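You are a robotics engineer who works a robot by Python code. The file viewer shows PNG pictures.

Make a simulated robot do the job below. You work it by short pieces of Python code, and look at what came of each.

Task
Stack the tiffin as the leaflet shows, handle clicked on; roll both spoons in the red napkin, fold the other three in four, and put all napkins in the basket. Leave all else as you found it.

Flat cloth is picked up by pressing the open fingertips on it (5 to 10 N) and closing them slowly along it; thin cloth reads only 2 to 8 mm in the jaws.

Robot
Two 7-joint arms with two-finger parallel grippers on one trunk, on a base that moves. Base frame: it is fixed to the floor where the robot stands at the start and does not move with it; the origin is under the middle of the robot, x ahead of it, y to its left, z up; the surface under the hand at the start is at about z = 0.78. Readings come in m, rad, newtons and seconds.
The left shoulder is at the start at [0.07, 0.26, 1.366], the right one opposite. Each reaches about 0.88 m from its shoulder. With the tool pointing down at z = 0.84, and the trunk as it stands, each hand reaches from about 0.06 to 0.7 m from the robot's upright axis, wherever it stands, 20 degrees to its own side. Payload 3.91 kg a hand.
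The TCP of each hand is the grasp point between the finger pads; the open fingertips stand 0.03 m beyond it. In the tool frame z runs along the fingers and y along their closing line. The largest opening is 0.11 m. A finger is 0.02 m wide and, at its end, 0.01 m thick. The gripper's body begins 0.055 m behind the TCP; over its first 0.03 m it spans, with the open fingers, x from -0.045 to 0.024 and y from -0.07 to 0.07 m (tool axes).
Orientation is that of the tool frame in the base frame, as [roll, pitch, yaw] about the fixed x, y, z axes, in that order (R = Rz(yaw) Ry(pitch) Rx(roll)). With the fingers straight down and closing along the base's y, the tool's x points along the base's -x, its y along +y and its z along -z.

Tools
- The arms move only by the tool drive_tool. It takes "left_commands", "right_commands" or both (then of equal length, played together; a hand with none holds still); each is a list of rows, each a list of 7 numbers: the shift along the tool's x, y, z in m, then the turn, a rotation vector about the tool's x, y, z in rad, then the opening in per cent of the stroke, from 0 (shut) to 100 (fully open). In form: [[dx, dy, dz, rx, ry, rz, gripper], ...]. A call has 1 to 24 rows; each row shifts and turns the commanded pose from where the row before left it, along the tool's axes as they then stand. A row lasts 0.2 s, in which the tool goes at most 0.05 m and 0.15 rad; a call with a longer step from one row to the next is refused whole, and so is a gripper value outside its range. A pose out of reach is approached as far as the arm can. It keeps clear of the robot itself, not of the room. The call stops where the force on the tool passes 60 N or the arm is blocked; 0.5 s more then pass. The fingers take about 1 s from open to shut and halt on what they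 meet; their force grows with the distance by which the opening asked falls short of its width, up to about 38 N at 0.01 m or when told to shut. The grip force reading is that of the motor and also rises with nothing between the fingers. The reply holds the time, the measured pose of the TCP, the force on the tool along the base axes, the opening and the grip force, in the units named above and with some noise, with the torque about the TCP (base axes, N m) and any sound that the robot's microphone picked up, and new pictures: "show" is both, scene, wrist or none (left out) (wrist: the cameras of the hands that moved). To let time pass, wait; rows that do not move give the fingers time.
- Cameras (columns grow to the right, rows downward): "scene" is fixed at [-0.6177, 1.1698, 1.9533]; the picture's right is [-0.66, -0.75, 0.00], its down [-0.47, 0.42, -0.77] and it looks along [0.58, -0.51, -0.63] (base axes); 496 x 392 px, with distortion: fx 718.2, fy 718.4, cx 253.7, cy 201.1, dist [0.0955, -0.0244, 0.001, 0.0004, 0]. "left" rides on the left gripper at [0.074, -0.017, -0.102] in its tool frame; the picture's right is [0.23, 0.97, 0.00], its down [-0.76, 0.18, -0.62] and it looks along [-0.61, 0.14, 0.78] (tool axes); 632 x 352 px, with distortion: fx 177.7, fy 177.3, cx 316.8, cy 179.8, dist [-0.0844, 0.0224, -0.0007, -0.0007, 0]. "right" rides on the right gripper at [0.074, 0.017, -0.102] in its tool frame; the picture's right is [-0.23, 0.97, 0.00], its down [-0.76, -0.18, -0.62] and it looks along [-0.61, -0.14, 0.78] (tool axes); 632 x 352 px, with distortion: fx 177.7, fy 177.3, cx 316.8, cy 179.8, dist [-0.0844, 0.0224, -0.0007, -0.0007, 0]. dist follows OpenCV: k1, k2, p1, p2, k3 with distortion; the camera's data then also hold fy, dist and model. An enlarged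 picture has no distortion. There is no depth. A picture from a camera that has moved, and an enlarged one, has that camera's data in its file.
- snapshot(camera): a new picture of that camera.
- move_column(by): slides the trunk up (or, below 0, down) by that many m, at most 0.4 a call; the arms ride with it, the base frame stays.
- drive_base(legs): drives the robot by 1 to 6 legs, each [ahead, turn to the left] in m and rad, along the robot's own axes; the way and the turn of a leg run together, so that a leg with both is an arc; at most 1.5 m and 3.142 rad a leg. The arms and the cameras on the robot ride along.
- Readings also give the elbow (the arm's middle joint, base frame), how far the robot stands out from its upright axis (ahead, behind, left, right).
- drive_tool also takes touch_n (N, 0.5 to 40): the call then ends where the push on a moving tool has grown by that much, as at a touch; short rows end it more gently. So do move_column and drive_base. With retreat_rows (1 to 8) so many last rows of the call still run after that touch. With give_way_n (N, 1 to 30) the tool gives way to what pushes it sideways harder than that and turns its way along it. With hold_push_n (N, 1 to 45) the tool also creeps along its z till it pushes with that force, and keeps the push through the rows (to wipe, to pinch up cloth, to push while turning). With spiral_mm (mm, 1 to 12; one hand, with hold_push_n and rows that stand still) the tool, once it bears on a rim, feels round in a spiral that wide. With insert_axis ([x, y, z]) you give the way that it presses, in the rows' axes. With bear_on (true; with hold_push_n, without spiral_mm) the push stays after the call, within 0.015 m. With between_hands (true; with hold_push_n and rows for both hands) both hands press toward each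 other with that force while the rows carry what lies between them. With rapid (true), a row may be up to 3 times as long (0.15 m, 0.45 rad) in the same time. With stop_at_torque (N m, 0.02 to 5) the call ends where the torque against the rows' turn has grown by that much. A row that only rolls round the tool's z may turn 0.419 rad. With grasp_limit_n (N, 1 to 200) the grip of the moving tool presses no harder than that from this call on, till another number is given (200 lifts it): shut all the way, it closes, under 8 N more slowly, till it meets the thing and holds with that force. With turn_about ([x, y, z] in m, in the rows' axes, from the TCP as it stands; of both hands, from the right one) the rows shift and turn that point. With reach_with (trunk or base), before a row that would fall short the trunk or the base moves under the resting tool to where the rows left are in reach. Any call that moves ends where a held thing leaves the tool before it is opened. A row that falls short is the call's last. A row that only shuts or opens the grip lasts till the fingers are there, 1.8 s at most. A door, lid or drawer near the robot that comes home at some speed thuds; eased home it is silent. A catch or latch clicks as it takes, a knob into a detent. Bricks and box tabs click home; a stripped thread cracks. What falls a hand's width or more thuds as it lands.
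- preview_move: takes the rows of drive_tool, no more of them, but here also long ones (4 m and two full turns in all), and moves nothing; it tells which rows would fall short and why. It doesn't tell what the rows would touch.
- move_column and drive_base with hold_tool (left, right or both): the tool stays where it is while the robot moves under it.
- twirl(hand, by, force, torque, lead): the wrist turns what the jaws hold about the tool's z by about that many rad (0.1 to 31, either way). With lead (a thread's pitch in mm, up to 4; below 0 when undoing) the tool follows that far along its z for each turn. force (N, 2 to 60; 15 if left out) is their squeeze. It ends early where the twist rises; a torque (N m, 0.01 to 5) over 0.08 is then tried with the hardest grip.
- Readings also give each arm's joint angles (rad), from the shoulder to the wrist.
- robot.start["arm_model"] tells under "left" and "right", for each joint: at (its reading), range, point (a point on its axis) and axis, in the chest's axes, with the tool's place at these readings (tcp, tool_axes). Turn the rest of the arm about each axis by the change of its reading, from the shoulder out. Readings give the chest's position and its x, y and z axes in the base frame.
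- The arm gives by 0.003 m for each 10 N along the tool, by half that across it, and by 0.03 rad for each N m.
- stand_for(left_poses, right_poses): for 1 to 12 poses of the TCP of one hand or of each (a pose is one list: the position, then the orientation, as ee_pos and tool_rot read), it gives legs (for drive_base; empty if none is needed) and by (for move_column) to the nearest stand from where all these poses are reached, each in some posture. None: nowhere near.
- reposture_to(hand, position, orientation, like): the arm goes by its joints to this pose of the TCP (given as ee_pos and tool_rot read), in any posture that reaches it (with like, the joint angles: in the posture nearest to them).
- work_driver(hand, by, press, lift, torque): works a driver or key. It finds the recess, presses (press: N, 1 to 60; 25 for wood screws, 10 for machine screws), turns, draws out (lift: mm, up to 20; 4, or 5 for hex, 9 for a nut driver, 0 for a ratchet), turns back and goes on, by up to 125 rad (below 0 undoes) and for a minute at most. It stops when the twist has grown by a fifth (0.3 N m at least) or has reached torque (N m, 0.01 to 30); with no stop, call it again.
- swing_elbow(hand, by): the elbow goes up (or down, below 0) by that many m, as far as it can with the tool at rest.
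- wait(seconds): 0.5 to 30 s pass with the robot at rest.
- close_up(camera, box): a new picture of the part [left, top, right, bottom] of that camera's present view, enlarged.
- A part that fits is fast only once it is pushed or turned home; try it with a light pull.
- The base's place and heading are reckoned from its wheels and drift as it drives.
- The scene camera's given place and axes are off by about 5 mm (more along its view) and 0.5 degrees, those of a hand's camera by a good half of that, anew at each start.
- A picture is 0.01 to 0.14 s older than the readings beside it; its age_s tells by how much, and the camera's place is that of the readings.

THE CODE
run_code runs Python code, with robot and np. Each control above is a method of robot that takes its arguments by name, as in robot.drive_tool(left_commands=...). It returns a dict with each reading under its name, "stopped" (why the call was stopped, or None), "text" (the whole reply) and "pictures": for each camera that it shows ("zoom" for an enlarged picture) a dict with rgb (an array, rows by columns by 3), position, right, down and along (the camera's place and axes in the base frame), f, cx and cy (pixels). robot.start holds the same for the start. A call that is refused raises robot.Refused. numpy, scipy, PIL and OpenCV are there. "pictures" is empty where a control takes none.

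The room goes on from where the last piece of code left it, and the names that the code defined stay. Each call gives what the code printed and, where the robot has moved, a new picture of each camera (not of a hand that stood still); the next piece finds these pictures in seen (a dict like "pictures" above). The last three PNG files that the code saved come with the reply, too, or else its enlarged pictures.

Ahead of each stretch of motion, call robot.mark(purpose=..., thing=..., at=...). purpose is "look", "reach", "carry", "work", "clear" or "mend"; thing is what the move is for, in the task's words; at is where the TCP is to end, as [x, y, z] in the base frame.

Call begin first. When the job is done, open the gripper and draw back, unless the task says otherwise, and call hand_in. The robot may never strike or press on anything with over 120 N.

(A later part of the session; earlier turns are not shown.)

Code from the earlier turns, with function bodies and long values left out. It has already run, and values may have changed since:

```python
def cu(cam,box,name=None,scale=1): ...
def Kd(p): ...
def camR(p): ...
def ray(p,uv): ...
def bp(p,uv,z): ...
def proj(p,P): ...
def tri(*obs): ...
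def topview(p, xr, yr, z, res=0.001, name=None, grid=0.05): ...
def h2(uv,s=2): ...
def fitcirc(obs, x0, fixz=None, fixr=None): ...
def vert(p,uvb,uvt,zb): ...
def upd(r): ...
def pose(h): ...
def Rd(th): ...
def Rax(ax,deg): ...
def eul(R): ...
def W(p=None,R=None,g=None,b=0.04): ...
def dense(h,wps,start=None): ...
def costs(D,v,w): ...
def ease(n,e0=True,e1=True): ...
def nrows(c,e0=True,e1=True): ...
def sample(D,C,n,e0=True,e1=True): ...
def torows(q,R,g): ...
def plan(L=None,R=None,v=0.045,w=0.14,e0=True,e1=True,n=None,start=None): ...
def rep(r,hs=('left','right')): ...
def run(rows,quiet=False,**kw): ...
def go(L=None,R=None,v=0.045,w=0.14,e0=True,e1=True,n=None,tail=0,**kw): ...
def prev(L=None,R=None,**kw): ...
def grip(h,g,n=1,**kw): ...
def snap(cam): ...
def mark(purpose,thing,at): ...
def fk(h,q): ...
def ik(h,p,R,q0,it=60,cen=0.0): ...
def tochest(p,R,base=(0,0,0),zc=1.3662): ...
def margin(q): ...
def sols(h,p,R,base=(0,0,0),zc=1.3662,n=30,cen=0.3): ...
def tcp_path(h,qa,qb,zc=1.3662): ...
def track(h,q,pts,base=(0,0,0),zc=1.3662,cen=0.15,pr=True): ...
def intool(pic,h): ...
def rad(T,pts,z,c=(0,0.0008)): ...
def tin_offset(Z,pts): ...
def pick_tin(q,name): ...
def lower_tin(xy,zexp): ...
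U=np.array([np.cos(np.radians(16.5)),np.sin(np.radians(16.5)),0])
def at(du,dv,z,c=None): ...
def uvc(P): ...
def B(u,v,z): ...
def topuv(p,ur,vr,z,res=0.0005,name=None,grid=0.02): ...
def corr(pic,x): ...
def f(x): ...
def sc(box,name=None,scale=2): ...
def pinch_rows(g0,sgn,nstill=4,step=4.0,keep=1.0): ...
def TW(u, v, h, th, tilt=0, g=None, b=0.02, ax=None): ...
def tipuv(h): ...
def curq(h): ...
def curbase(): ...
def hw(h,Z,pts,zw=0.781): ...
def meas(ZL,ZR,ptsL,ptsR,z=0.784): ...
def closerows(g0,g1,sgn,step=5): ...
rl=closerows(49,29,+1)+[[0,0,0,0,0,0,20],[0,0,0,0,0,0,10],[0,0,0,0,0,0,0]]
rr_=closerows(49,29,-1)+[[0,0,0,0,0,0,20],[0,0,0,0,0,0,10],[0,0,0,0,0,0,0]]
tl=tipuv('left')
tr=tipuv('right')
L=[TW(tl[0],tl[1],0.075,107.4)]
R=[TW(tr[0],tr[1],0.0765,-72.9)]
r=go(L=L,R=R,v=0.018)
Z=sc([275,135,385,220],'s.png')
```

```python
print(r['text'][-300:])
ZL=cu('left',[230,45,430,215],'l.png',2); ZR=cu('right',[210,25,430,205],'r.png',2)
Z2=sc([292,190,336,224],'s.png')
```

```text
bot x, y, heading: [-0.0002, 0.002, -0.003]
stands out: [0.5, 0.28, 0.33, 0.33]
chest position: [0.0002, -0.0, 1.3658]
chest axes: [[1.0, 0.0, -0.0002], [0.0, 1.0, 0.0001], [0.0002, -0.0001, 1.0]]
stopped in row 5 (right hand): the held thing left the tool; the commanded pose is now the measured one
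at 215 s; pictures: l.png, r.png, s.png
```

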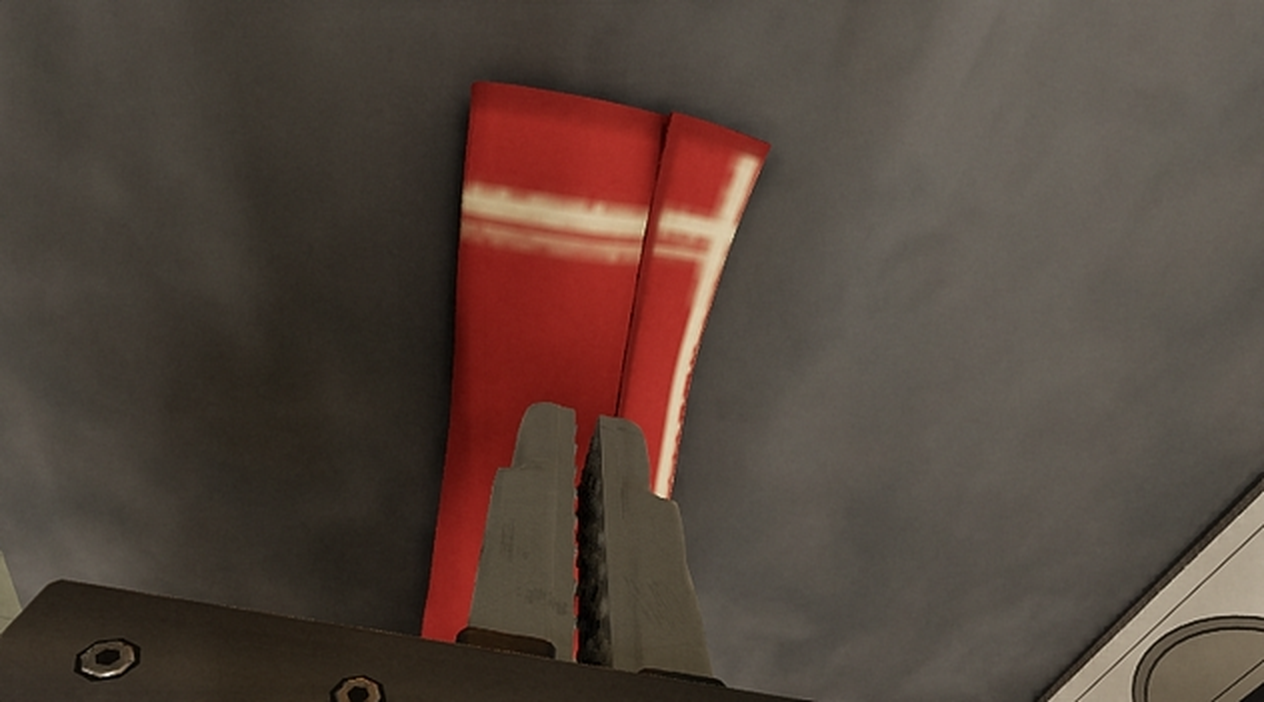

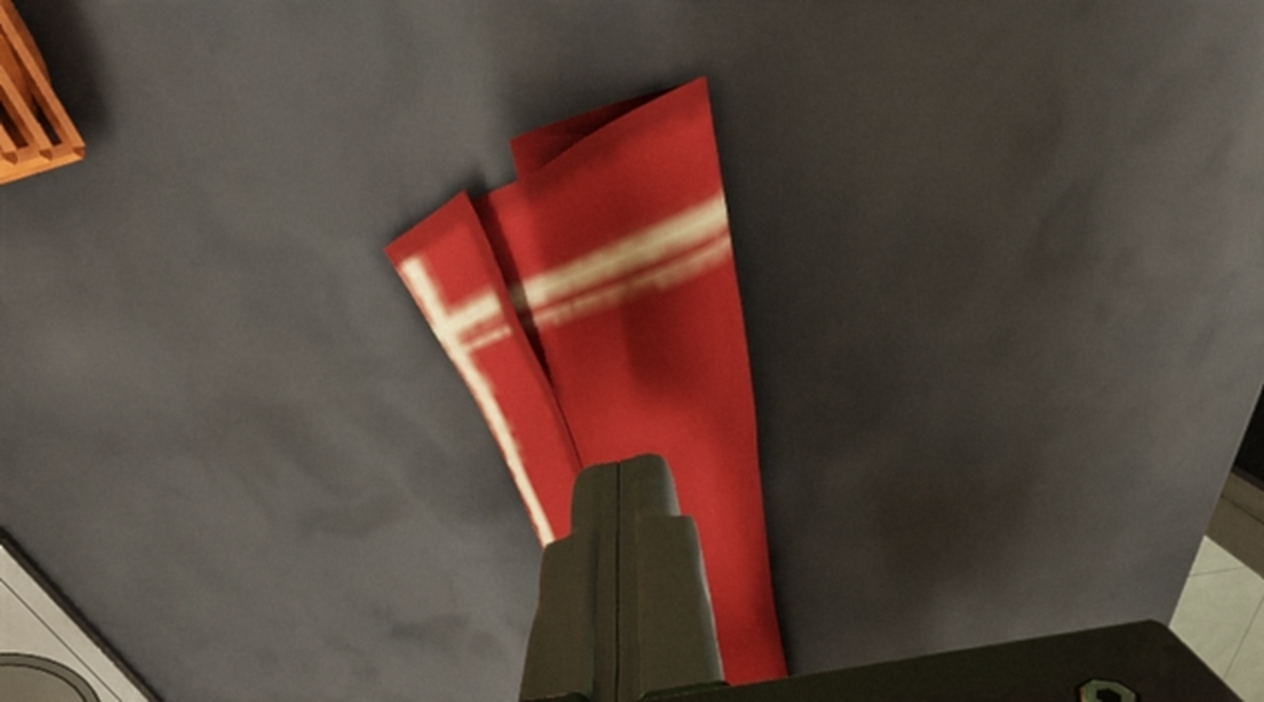

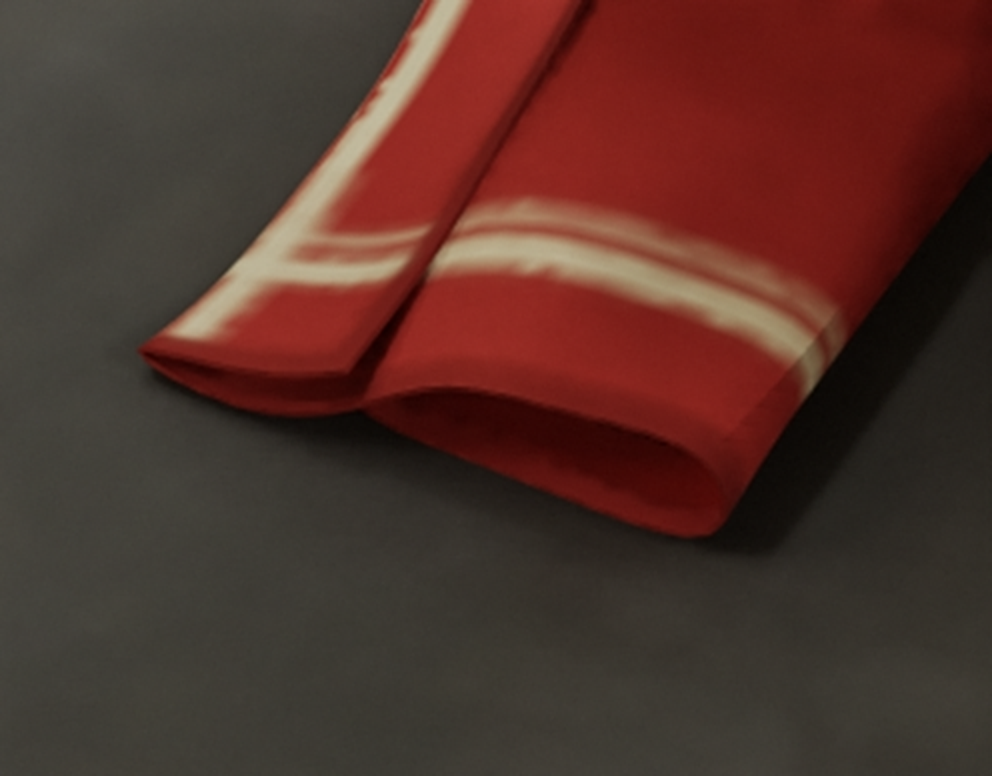

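```python
for z in (0.787,0.795):
    print(z)
    print('near',hw('left',ZL,[(473,85),(460,250),(450,420),(437,520),(423,632)],z).round(4).tolist())
    print('hem',hw('left',ZL,[(670,115),(648,225),(630,330),(620,410)],z).round(4).tolist())
    print('apex',hw('left',ZL,[(769,146),(725,260),(690,380),(670,495)],z).round(4).tolist())
    print('R near',hw('right',ZR,[(706,77),(732,250),(755,420),(770,570),(787,672)],z).round(4).tolist())
    print('R hem',hw('right',ZR,[(466,191),(510,295),(550,385),(580,465)],z).round(4).tolist())
    print('R apex',hw('right',ZR,[(386,248),(445,350),(505,450),(545,540)],z).round(4).tolist())
    print('R farfold',hw('right',ZR,[(511,140)],z).round(4).tolist())
    print('S near',uvc(bp(Z,h2([(448,705),(500,615),(580,520),(670,410),(745,305),(785,245)]),z)).round(4).tolist())
    print('S end',uvc(bp(Z2,h2([(140,352),(365,405),(700,535)]),z)).round(4).tolist())
```

```text
0.787
near [[0.3251, 0.0055, 0.787], [0.3272, -0.0307, 0.787], [0.3311, -0.0801, 0.787], [0.3316, -0.1184, 0.787], [0.3327, -0.1725, 0.787]]
hem [[0.371, 0.0108, 0.787], [0.3732, -0.0131, 0.787], [0.3765, -0.0403, 0.787], [0.3806, -0.0644, 0.787]]
apex [[0.3962, 0.0106, 0.787], [0.3955, -0.0164, 0.787], [0.3979, -0.0502, 0.787], [0.4052, -0.0898, 0.787]]
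R near [[0.3356, -0.2403, 0.787], [0.3336, -0.2036, 0.787], [0.3318, -0.1555, 0.787], [0.3314, -0.0978, 0.787], [0.3284, -0.045, 0.787]]
R hem [[0.3977, -0.2313, 0.787], [0.3945, -0.2058, 0.787], [0.3907, -0.1796, 0.787], [0.3884, -0.1526, 0.787]]
R apex [[0.4229, -0.2238, 0.787], [0.4175, -0.1959, 0.787], [0.4105, -0.1628, 0.787], [0.4076, -0.1277, 0.787]]
R farfold [[0.3833, -0.2388, 0.787]]
S near [[0.3235, 0.0086, 0.787], [0.3295, -0.0353, 0.787], [0.3299, -0.0872, 0.787], [0.331, -0.1493, 0.787], [0.3349, -0.2095, 0.787], [0.338, -0.2446, 0.787]]
S end [[0.3941, 0.0192, 0.787], [0.3678, 0.0139, 0.787], [0.3248, 0.0141, 0.787]]
0.795
near [[0.326, 0.0062, 0.795], [0.328, -0.0285, 0.795], [0.3316, -0.0758, 0.795], [0.3322, -0.1125, 0.795], [0.3332, -0.1644, 0.795]]
hem [[0.3699, 0.0114, 0.795], [0.372, -0.0116, 0.795], [0.3752, -0.0376, 0.795], [0.3791, -0.0608, 0.795]]
apex [[0.394, 0.0111, 0.795], [0.3934, -0.0147, 0.795], [0.3957, -0.0472, 0.795], [0.4027, -0.0851, 0.795]]
R near [[0.3364, -0.2403, 0.795], [0.3346, -0.2051, 0.795], [0.3328, -0.159, 0.795], [0.3325, -0.1037, 0.795], [0.3296, -0.053, 0.795]]
R hem [[0.396, -0.2316, 0.795], [0.393, -0.2072, 0.795], [0.3893, -0.1821, 0.795], [0.3871, -0.1562, 0.795]]
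R apex [[0.4202, -0.2245, 0.795], [0.415, -0.1977, 0.795], [0.4082, -0.1659, 0.795], [0.4055, -0.1323, 0.795]]
R farfold [[0.3822, -0.2388, 0.795]]
S near [[0.3195, 0.0175, 0.795], [0.3255, -0.0261, 0.795], [0.3259, -0.0777, 0.795], [0.327, -0.1394, 0.795], [0.3309, -0.1992, 0.795], [0.3339, -0.234, 0.795]]
S end [[0.3896, 0.028, 0.795], [0.3635, 0.0227, 0.795], [0.3208, 0.0229, 0.795]]
at 215 s; pictures: none, as the robot has not moved
```

```python
L=[TW(0.345,0.06,0.085,107,0,g=47)]
R=[TW(0.356,-0.128,0.055,-73,0,g=53,b=0.015),TW(0.3535,-0.118,0.032,-73,0,g=53)]
rr=prev(L=L,R=R,v=0.035)
if 'fall short' not in rr['text']:
    mark('mend','red napkin',R[-1]['p'])
    r=go(L=L,R=R,v=0.035,grasp_limit_n=20,tail=2)
    print(tipuv('left'),tipuv('right'))
    ZR=cu('right',[180,40,420,210],'r.png',2)
    Z=sc([275,135,385,220],'s.png')
```

```text
5 rows; every row is in reach
t 216.6 stopped: None
  left [0.3134 0.1557 0.8949] th 107.1 zax [ 0.002  0.    -1.   ] F [0.0, 0.1, 0.3] M [-0.01, 0.0, 0.0] w 0.0515 gf 0.0 q [1.309, 0.297, -2.154, 2.131, -1.119, -0.555, 2.08] el [0.423, 0.346, 1.254]
  right [ 0.3723 -0.0125  0.8416] th -72.9 zax [ 0.    -0.003 -1.   ] F [0.1, -0.1, -0.2] M [0.01, 0.02, -0.01] w 0.0583 gf 0.0 q [1.192, -0.042, -2.053, 1.553, -1.105, -0.372, 1.302] el [0.415, -0.217, 1.213]
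  TEXT: left joints allow a turn about the tool's z of: [5.061, -0.873] | right joints allow a turn about the tool's z of: [1.92, -4.538]
[0.3448 0.0603 0.0849] [ 0.3534 -0.1178  0.0316]
at 217 s; pictures: scene, right, left, r.png, s.png
```

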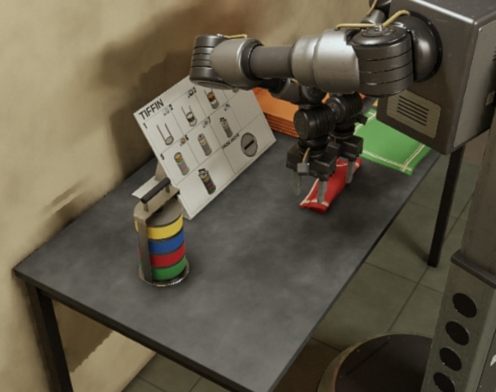

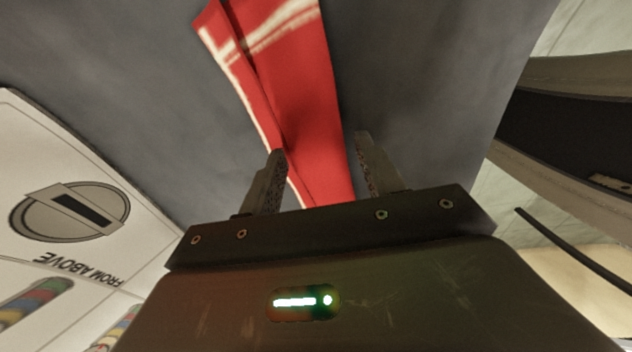

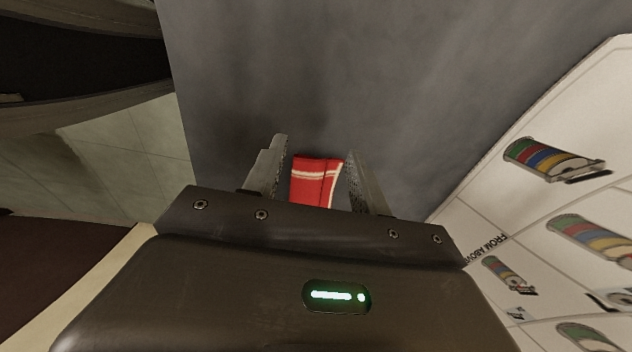

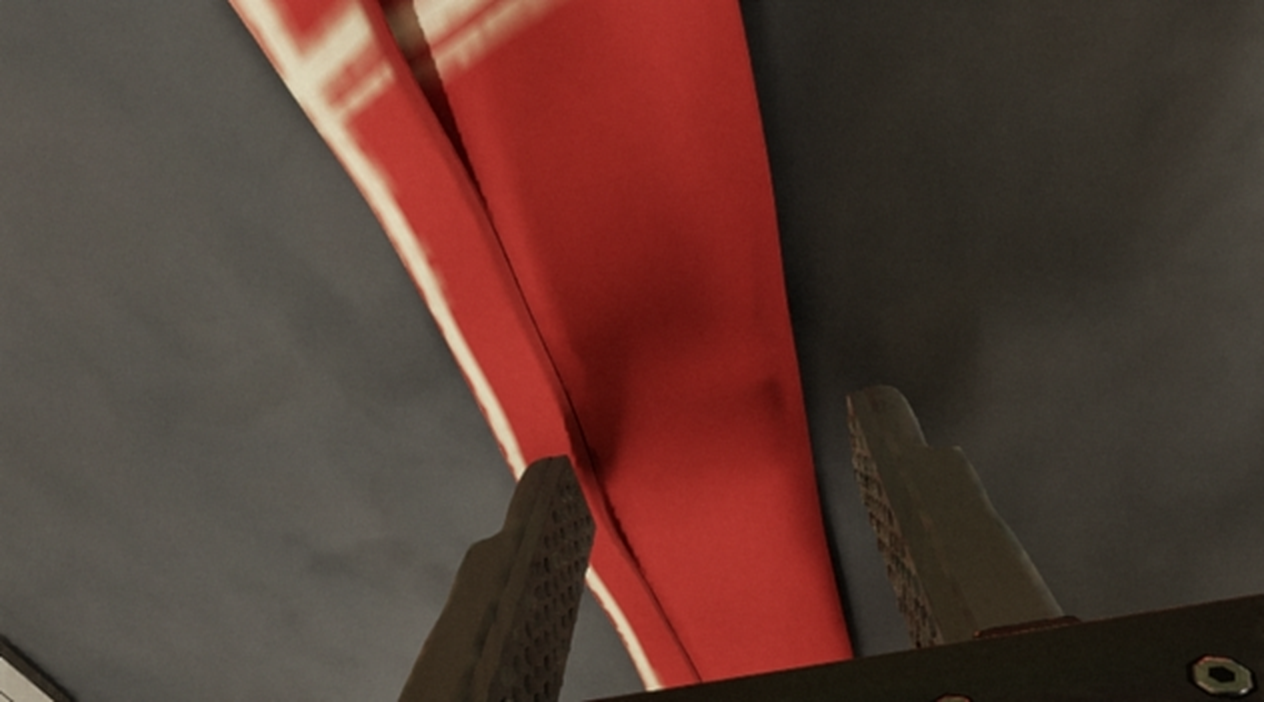

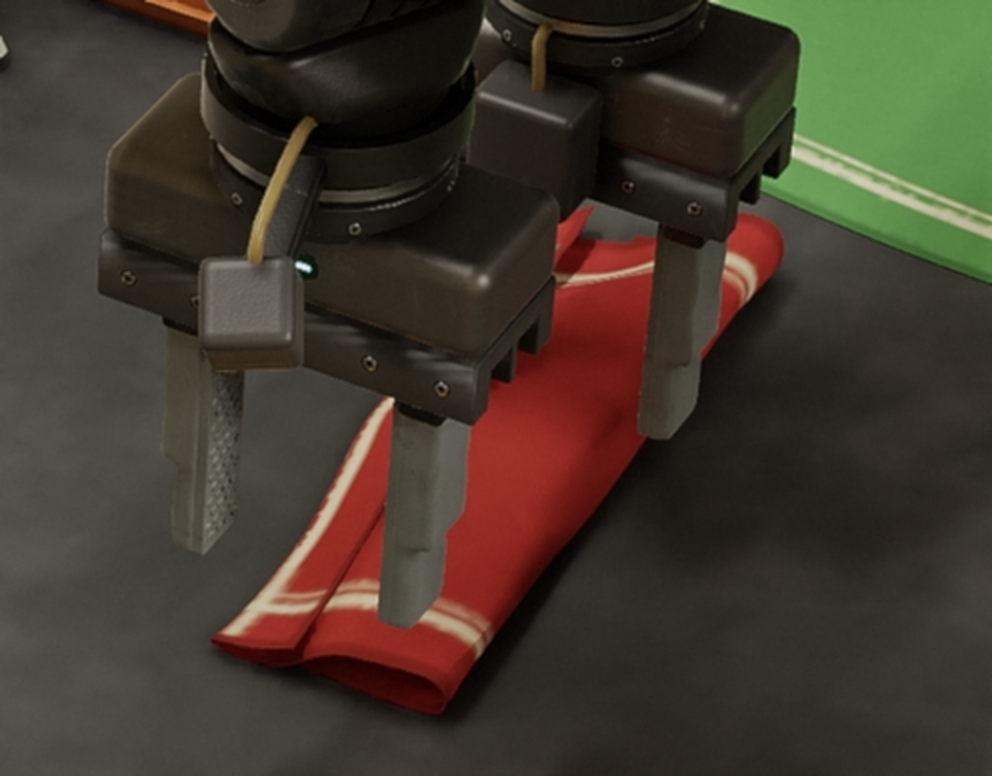

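```python
print(hw('right',ZR,[(540,350),(570,420),(600,510),(640,580)],0.792).round(4), hw('right',ZR,[(795,350),(815,480),(835,590)],0.788).round(4))
R=[TW(0.353,-0.118,0.003,-73,0,g=53)]
mark('mend','red napkin',R[-1]['p'])
r=go(R=R,v=0.012,touch_n=3)
print(tipuv('right'))
ZR=cu('right',[180,40,420,210],'r.png',2)
Z=sc([275,135,385,220],'s.png')
```

```text
[[ 0.3879 -0.1448  0.792 ]
 [ 0.387  -0.1274  0.792 ]
 [ 0.3878 -0.1016  0.792 ]
 [ 0.3839 -0.0769  0.792 ]] [[ 0.3321 -0.131   0.788 ]
 [ 0.3316 -0.0961  0.788 ]
 [ 0.3303 -0.058   0.788 ]]
t 218.2 stopped: None
  right [ 0.3725 -0.0125  0.8135] th -72.9 zax [ 0.002 -0.002 -1.   ] F [0.1, -0.1, 1.0] M [0.03, -0.01, -0.01] w 0.0583 gf 0.1 q [1.14, -0.049, -2.079, 1.468, -1.049, -0.382, 1.229] el [0.406, -0.215, 1.195]
  TEXT: right joints allow a turn about the tool's z of: [2.094, -4.538]
[ 0.3537 -0.1179  0.0035]
at 218 s; pictures: scene, right, r.png, s.png
```

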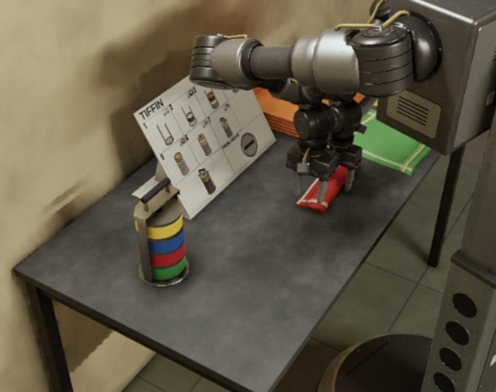

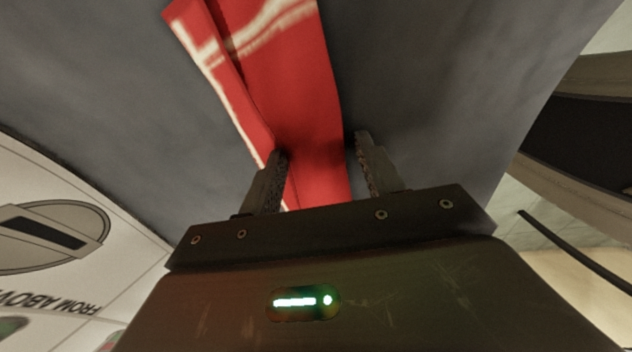

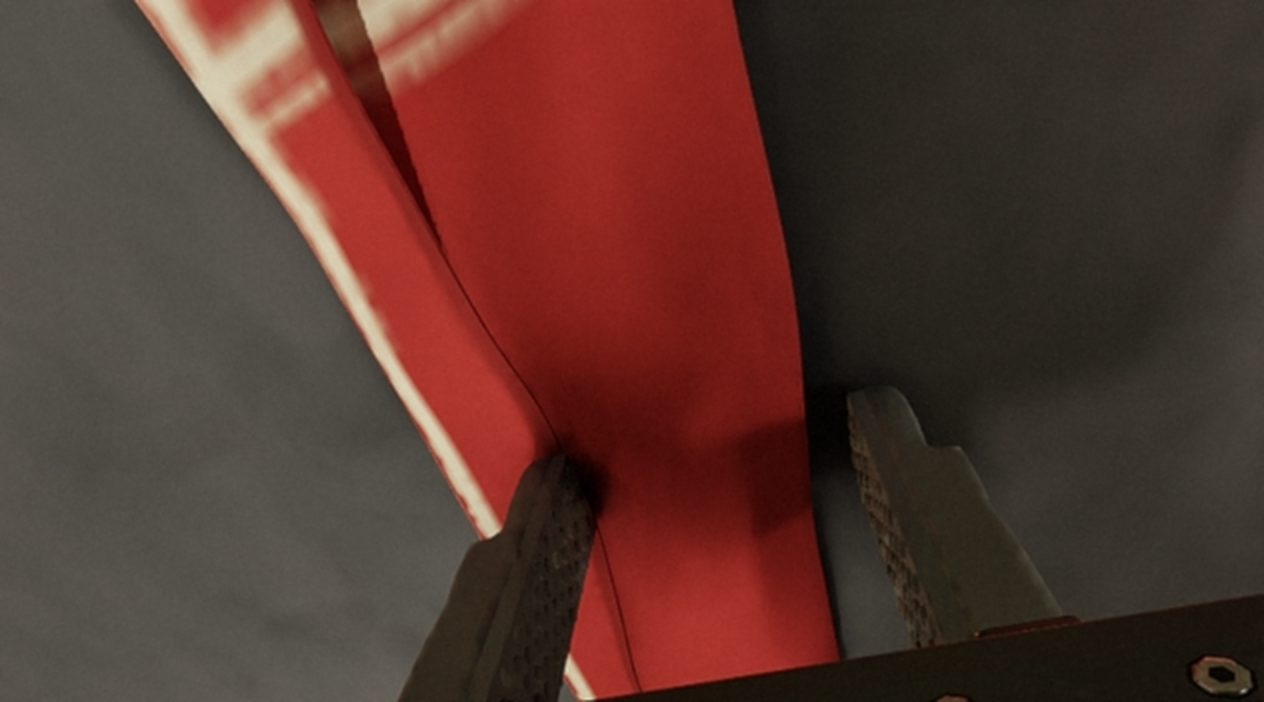

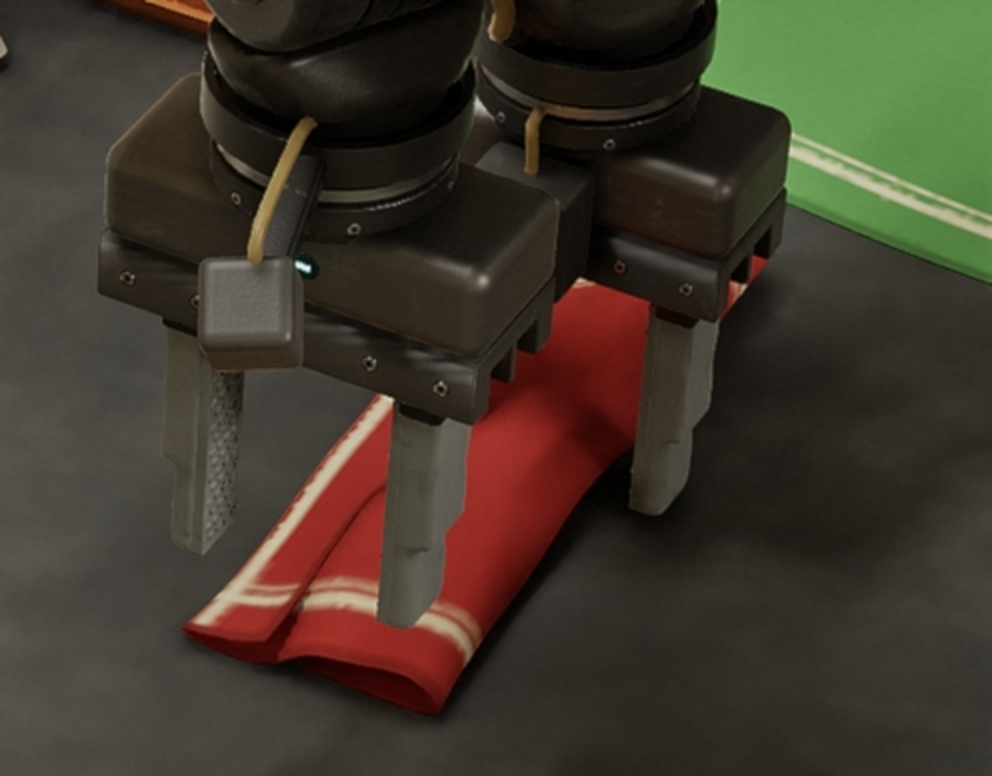

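```python
mark('mend','red napkin',pose('right')[0]+0.005*U)
rows=[[0,-0.001,0,0,0,0,g] for g in (48,43,38,33,28)]+[[0,0,0,0,0,0,g] for g in (23,18,13,8,0,0)]
r=run({'right':rows},grasp_limit_n=20)
print(tipuv('right'))
ZR=cu('right',[180,40,420,210],'r.png',2)
Z=sc([275,135,385,220],'s.png')
```

```text
t 221.6 stopped: None
  right [ 0.3774 -0.0115  0.8138] th -73.1 zax [-0.     0.002 -1.   ] F [0.1, -0.3, 0.1] M [0.02, 0.0, -0.01] w 0.0162 gf 17.7 q [1.143, -0.047, -2.073, 1.452, -1.044, -0.368, 1.215] el [0.406, -0.215, 1.196]
  TEXT: right joints allow a turn about the tool's z of: [2.094, -4.538]
[ 0.3586 -0.1182  0.0038]
at 222 s; pictures: scene, right, r.png, s.png
```

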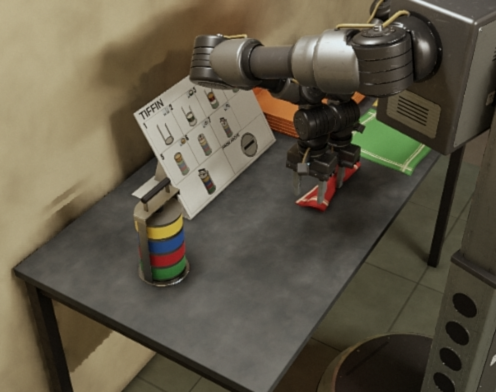

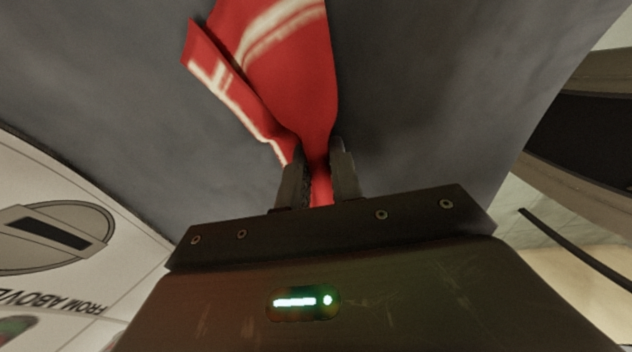

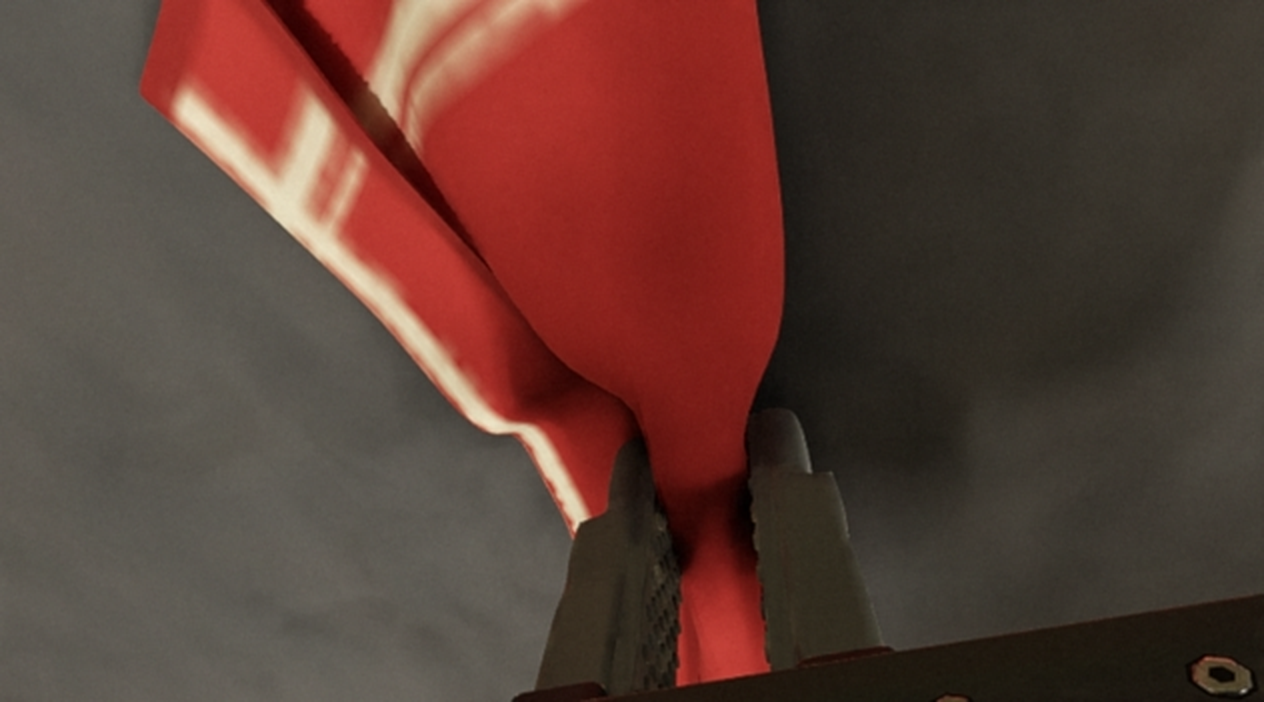

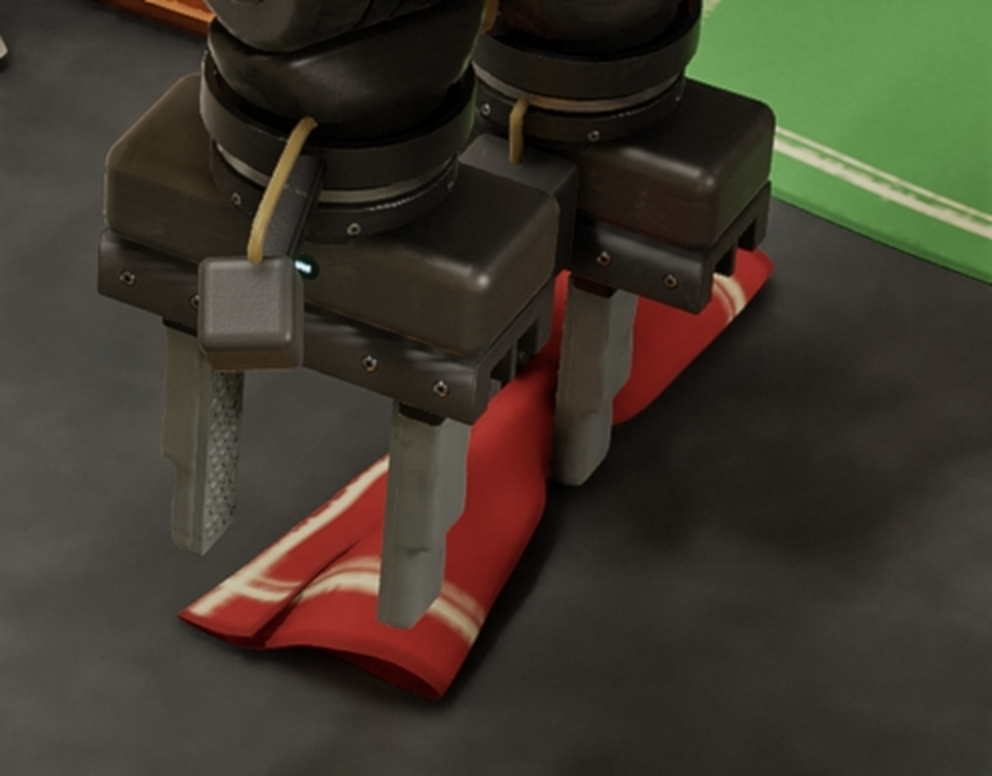

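```python
tr=tipuv('right')
R=[TW(tr[0],tr[1],0.028,-73.1)]
mark('work','red napkin',TW(tr[0],tr[1],0.07,-73.1)['p'])
r=go(R=R,v=0.01)
print(tipuv('right'))
ZR=cu('right',[150,0,450,210],'r.png',2)
Z=sc([275,135,385,220],'s.png')
```

```text
t 222.9 stopped: None
  right [ 0.3767 -0.0112  0.8376] th -73.1 zax [-0.002  0.001 -1.   ] F [0.1, -0.1, -1.0] M [0.0, 0.02, 0.0] w 0.0162 gf 17.4 q [1.192, -0.044, -2.061, 1.529, -1.08, -0.358, 1.281] el [0.415, -0.217, 1.213]
  TEXT: right joints allow a turn about the tool's z of: [1.92, -4.538]
[ 0.358  -0.1177  0.0276]
at 223 s; pictures: scene, right, r.png, s.png
```

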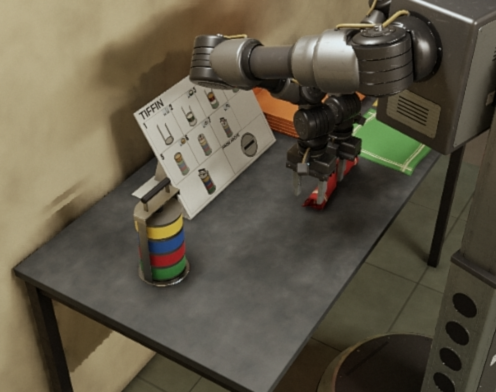

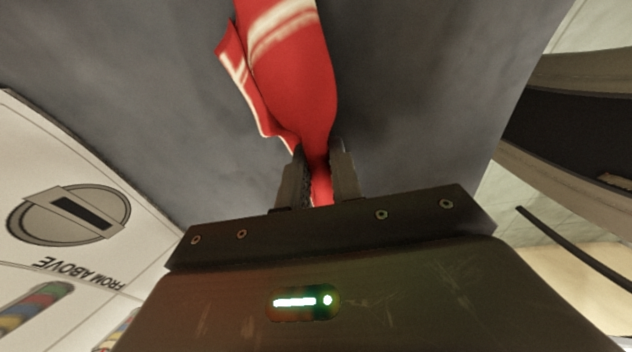

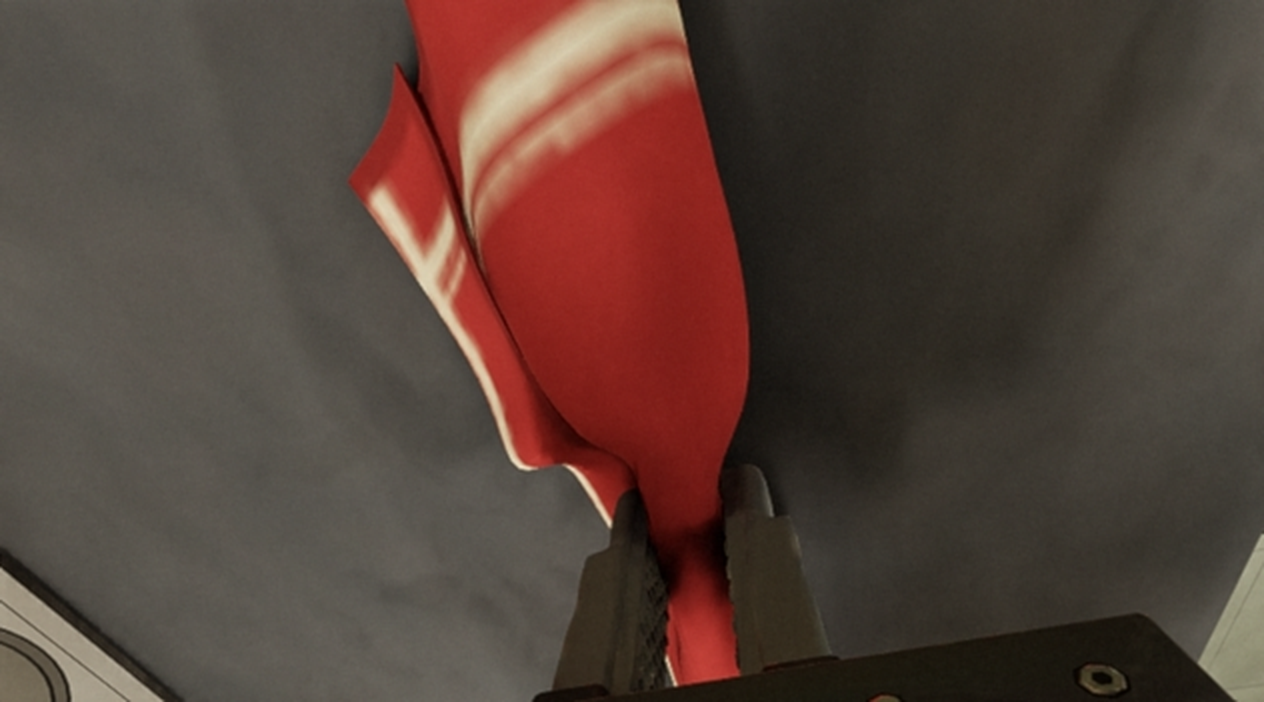

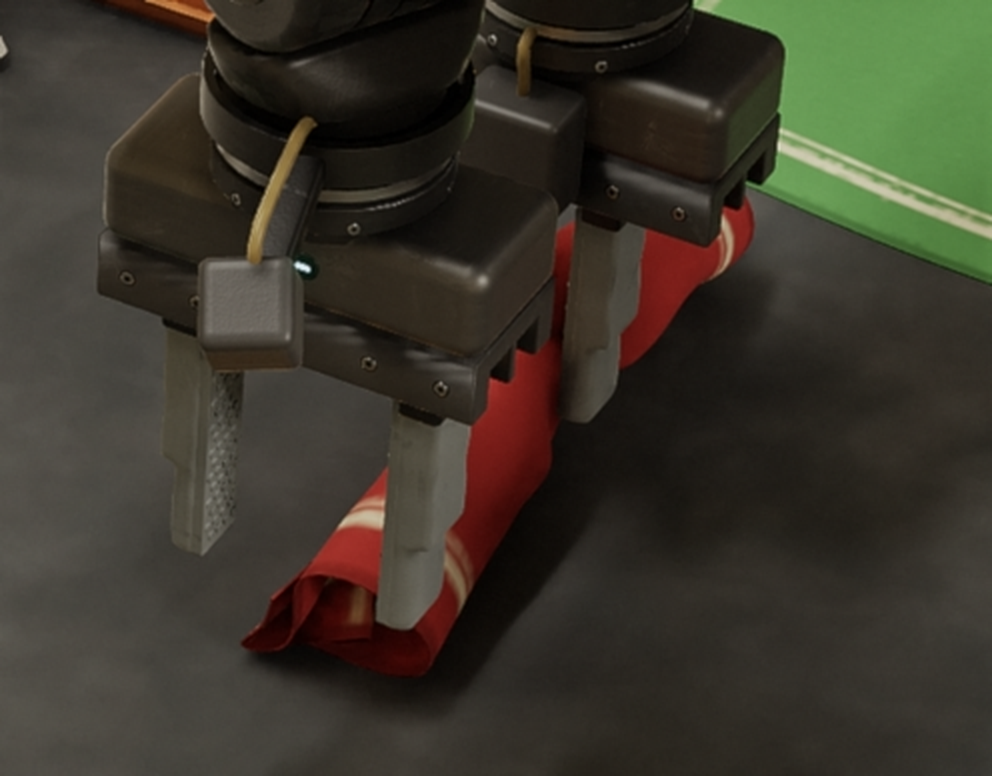

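```python
R=[TW(0.345,tr[1],0.07,-73.1)]
r=go(R=R,v=0.015)
print(tipuv('right'))
ZR=cu('right',[150,0,450,210],'r.png',2)
ZL=cu('left',[250,120,390,220],'l.png',2)
Z=sc([275,130,385,215],'s.png')
```

```text
t 224.2 stopped: None
  right [ 0.3649 -0.0159  0.8803] th -73.1 zax [-0.001  0.004 -1.   ] F [0.0, -0.2, -1.0] M [0.01, 0.01, -0.01] w 0.0162 gf 17.4 q [1.257, -0.019, -2.009, 1.695, -1.176, -0.363, 1.415] el [0.425, -0.225, 1.237]
  TEXT: right joints allow a turn about the tool's z of: [1.571, -4.712]
[ 0.3454 -0.1188  0.0703]
at 225 s; pictures: scene, right, r.png, l.png, s.png
```

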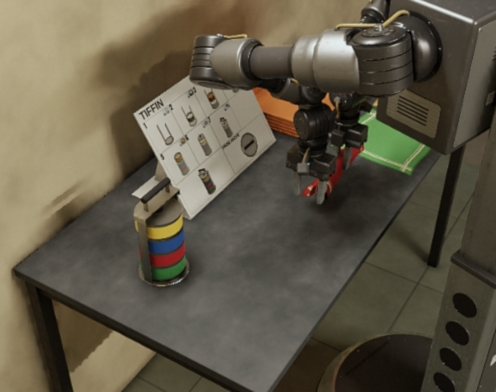

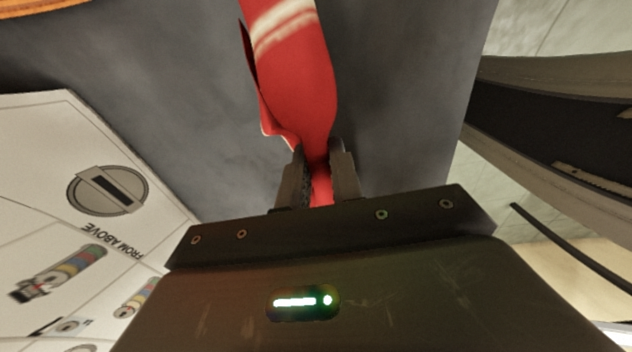

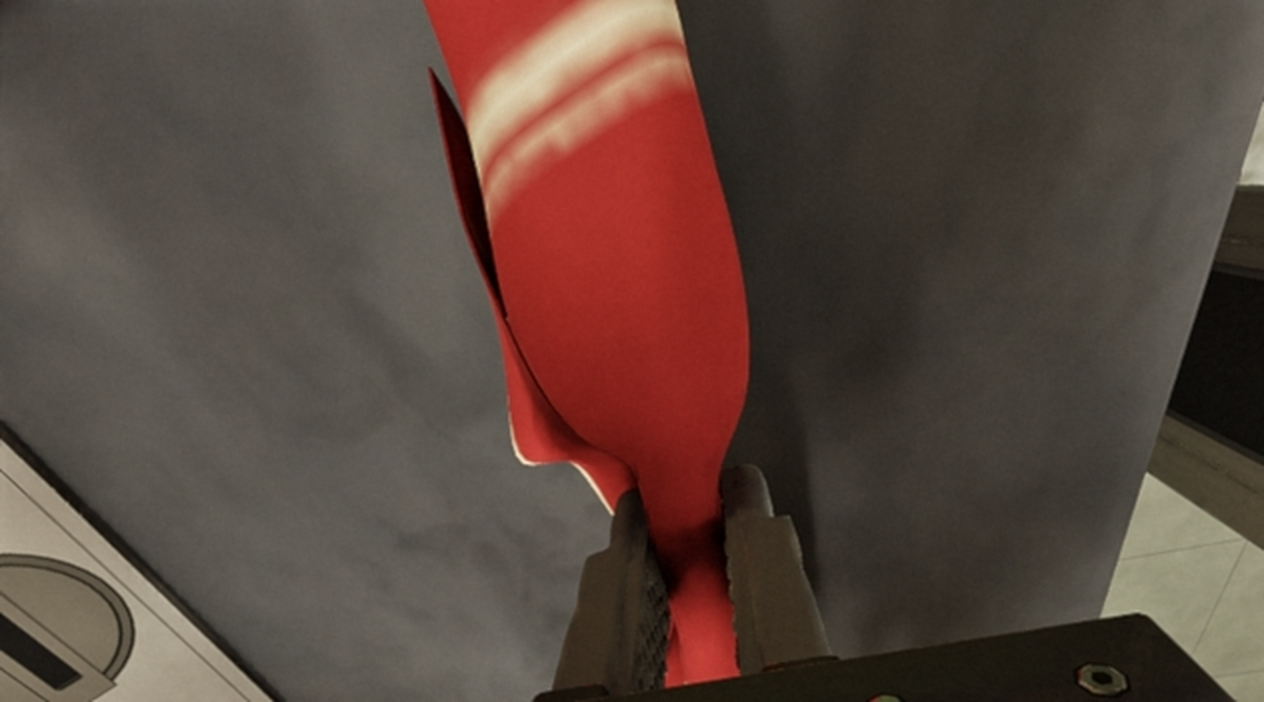

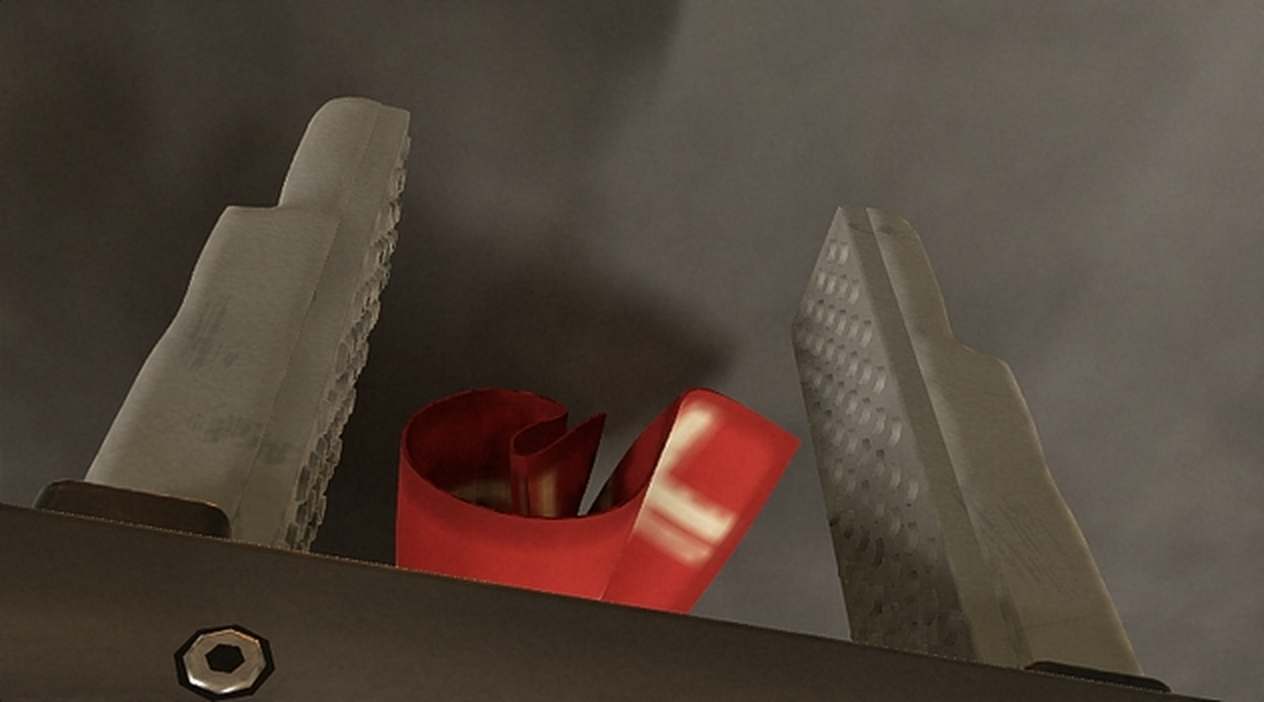

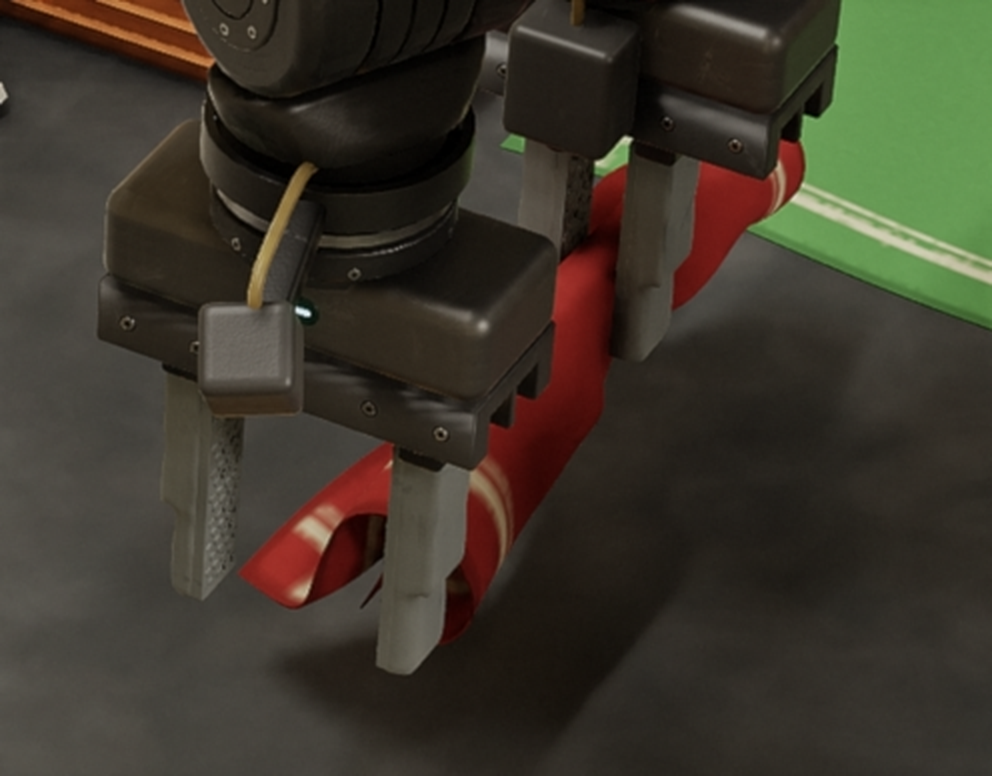

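```python
R=[TW(0.347,-0.1185,0.04,-73.1,b=0.008),TW(0.335,-0.1185,0.018,-73.1,b=0.008),TW(0.326,-0.1185,0.006,-73.1)]
mark('mend','red napkin',R[-1]['p'])
r=go(R=R,v=0.012)
print(tipuv('right'))
ZR=cu('right',[150,0,450,210],'r.png',2)
ZL=cu('left',[250,120,390,220],'l.png',2)
Z=sc([285,145,395,230],'s.png')
```

```text
t 226.5 stopped: None
  right [ 0.3459 -0.0208  0.8158] th -73.1 zax [ 0.003 -0.004 -1.   ] F [0.2, -0.2, -0.5] M [0.01, 0.02, 0.0] w 0.0162 gf 17.6 q [1.124, -0.03, -2.08, 1.566, -1.079, -0.449, 1.306] el [0.404, -0.222, 1.189]
  TEXT: right joints allow a turn about the tool's z of: [1.92, -4.538]
[ 0.3258 -0.1183  0.0058]
at 227 s; pictures: scene, right, r.png, l.png, s.png
```

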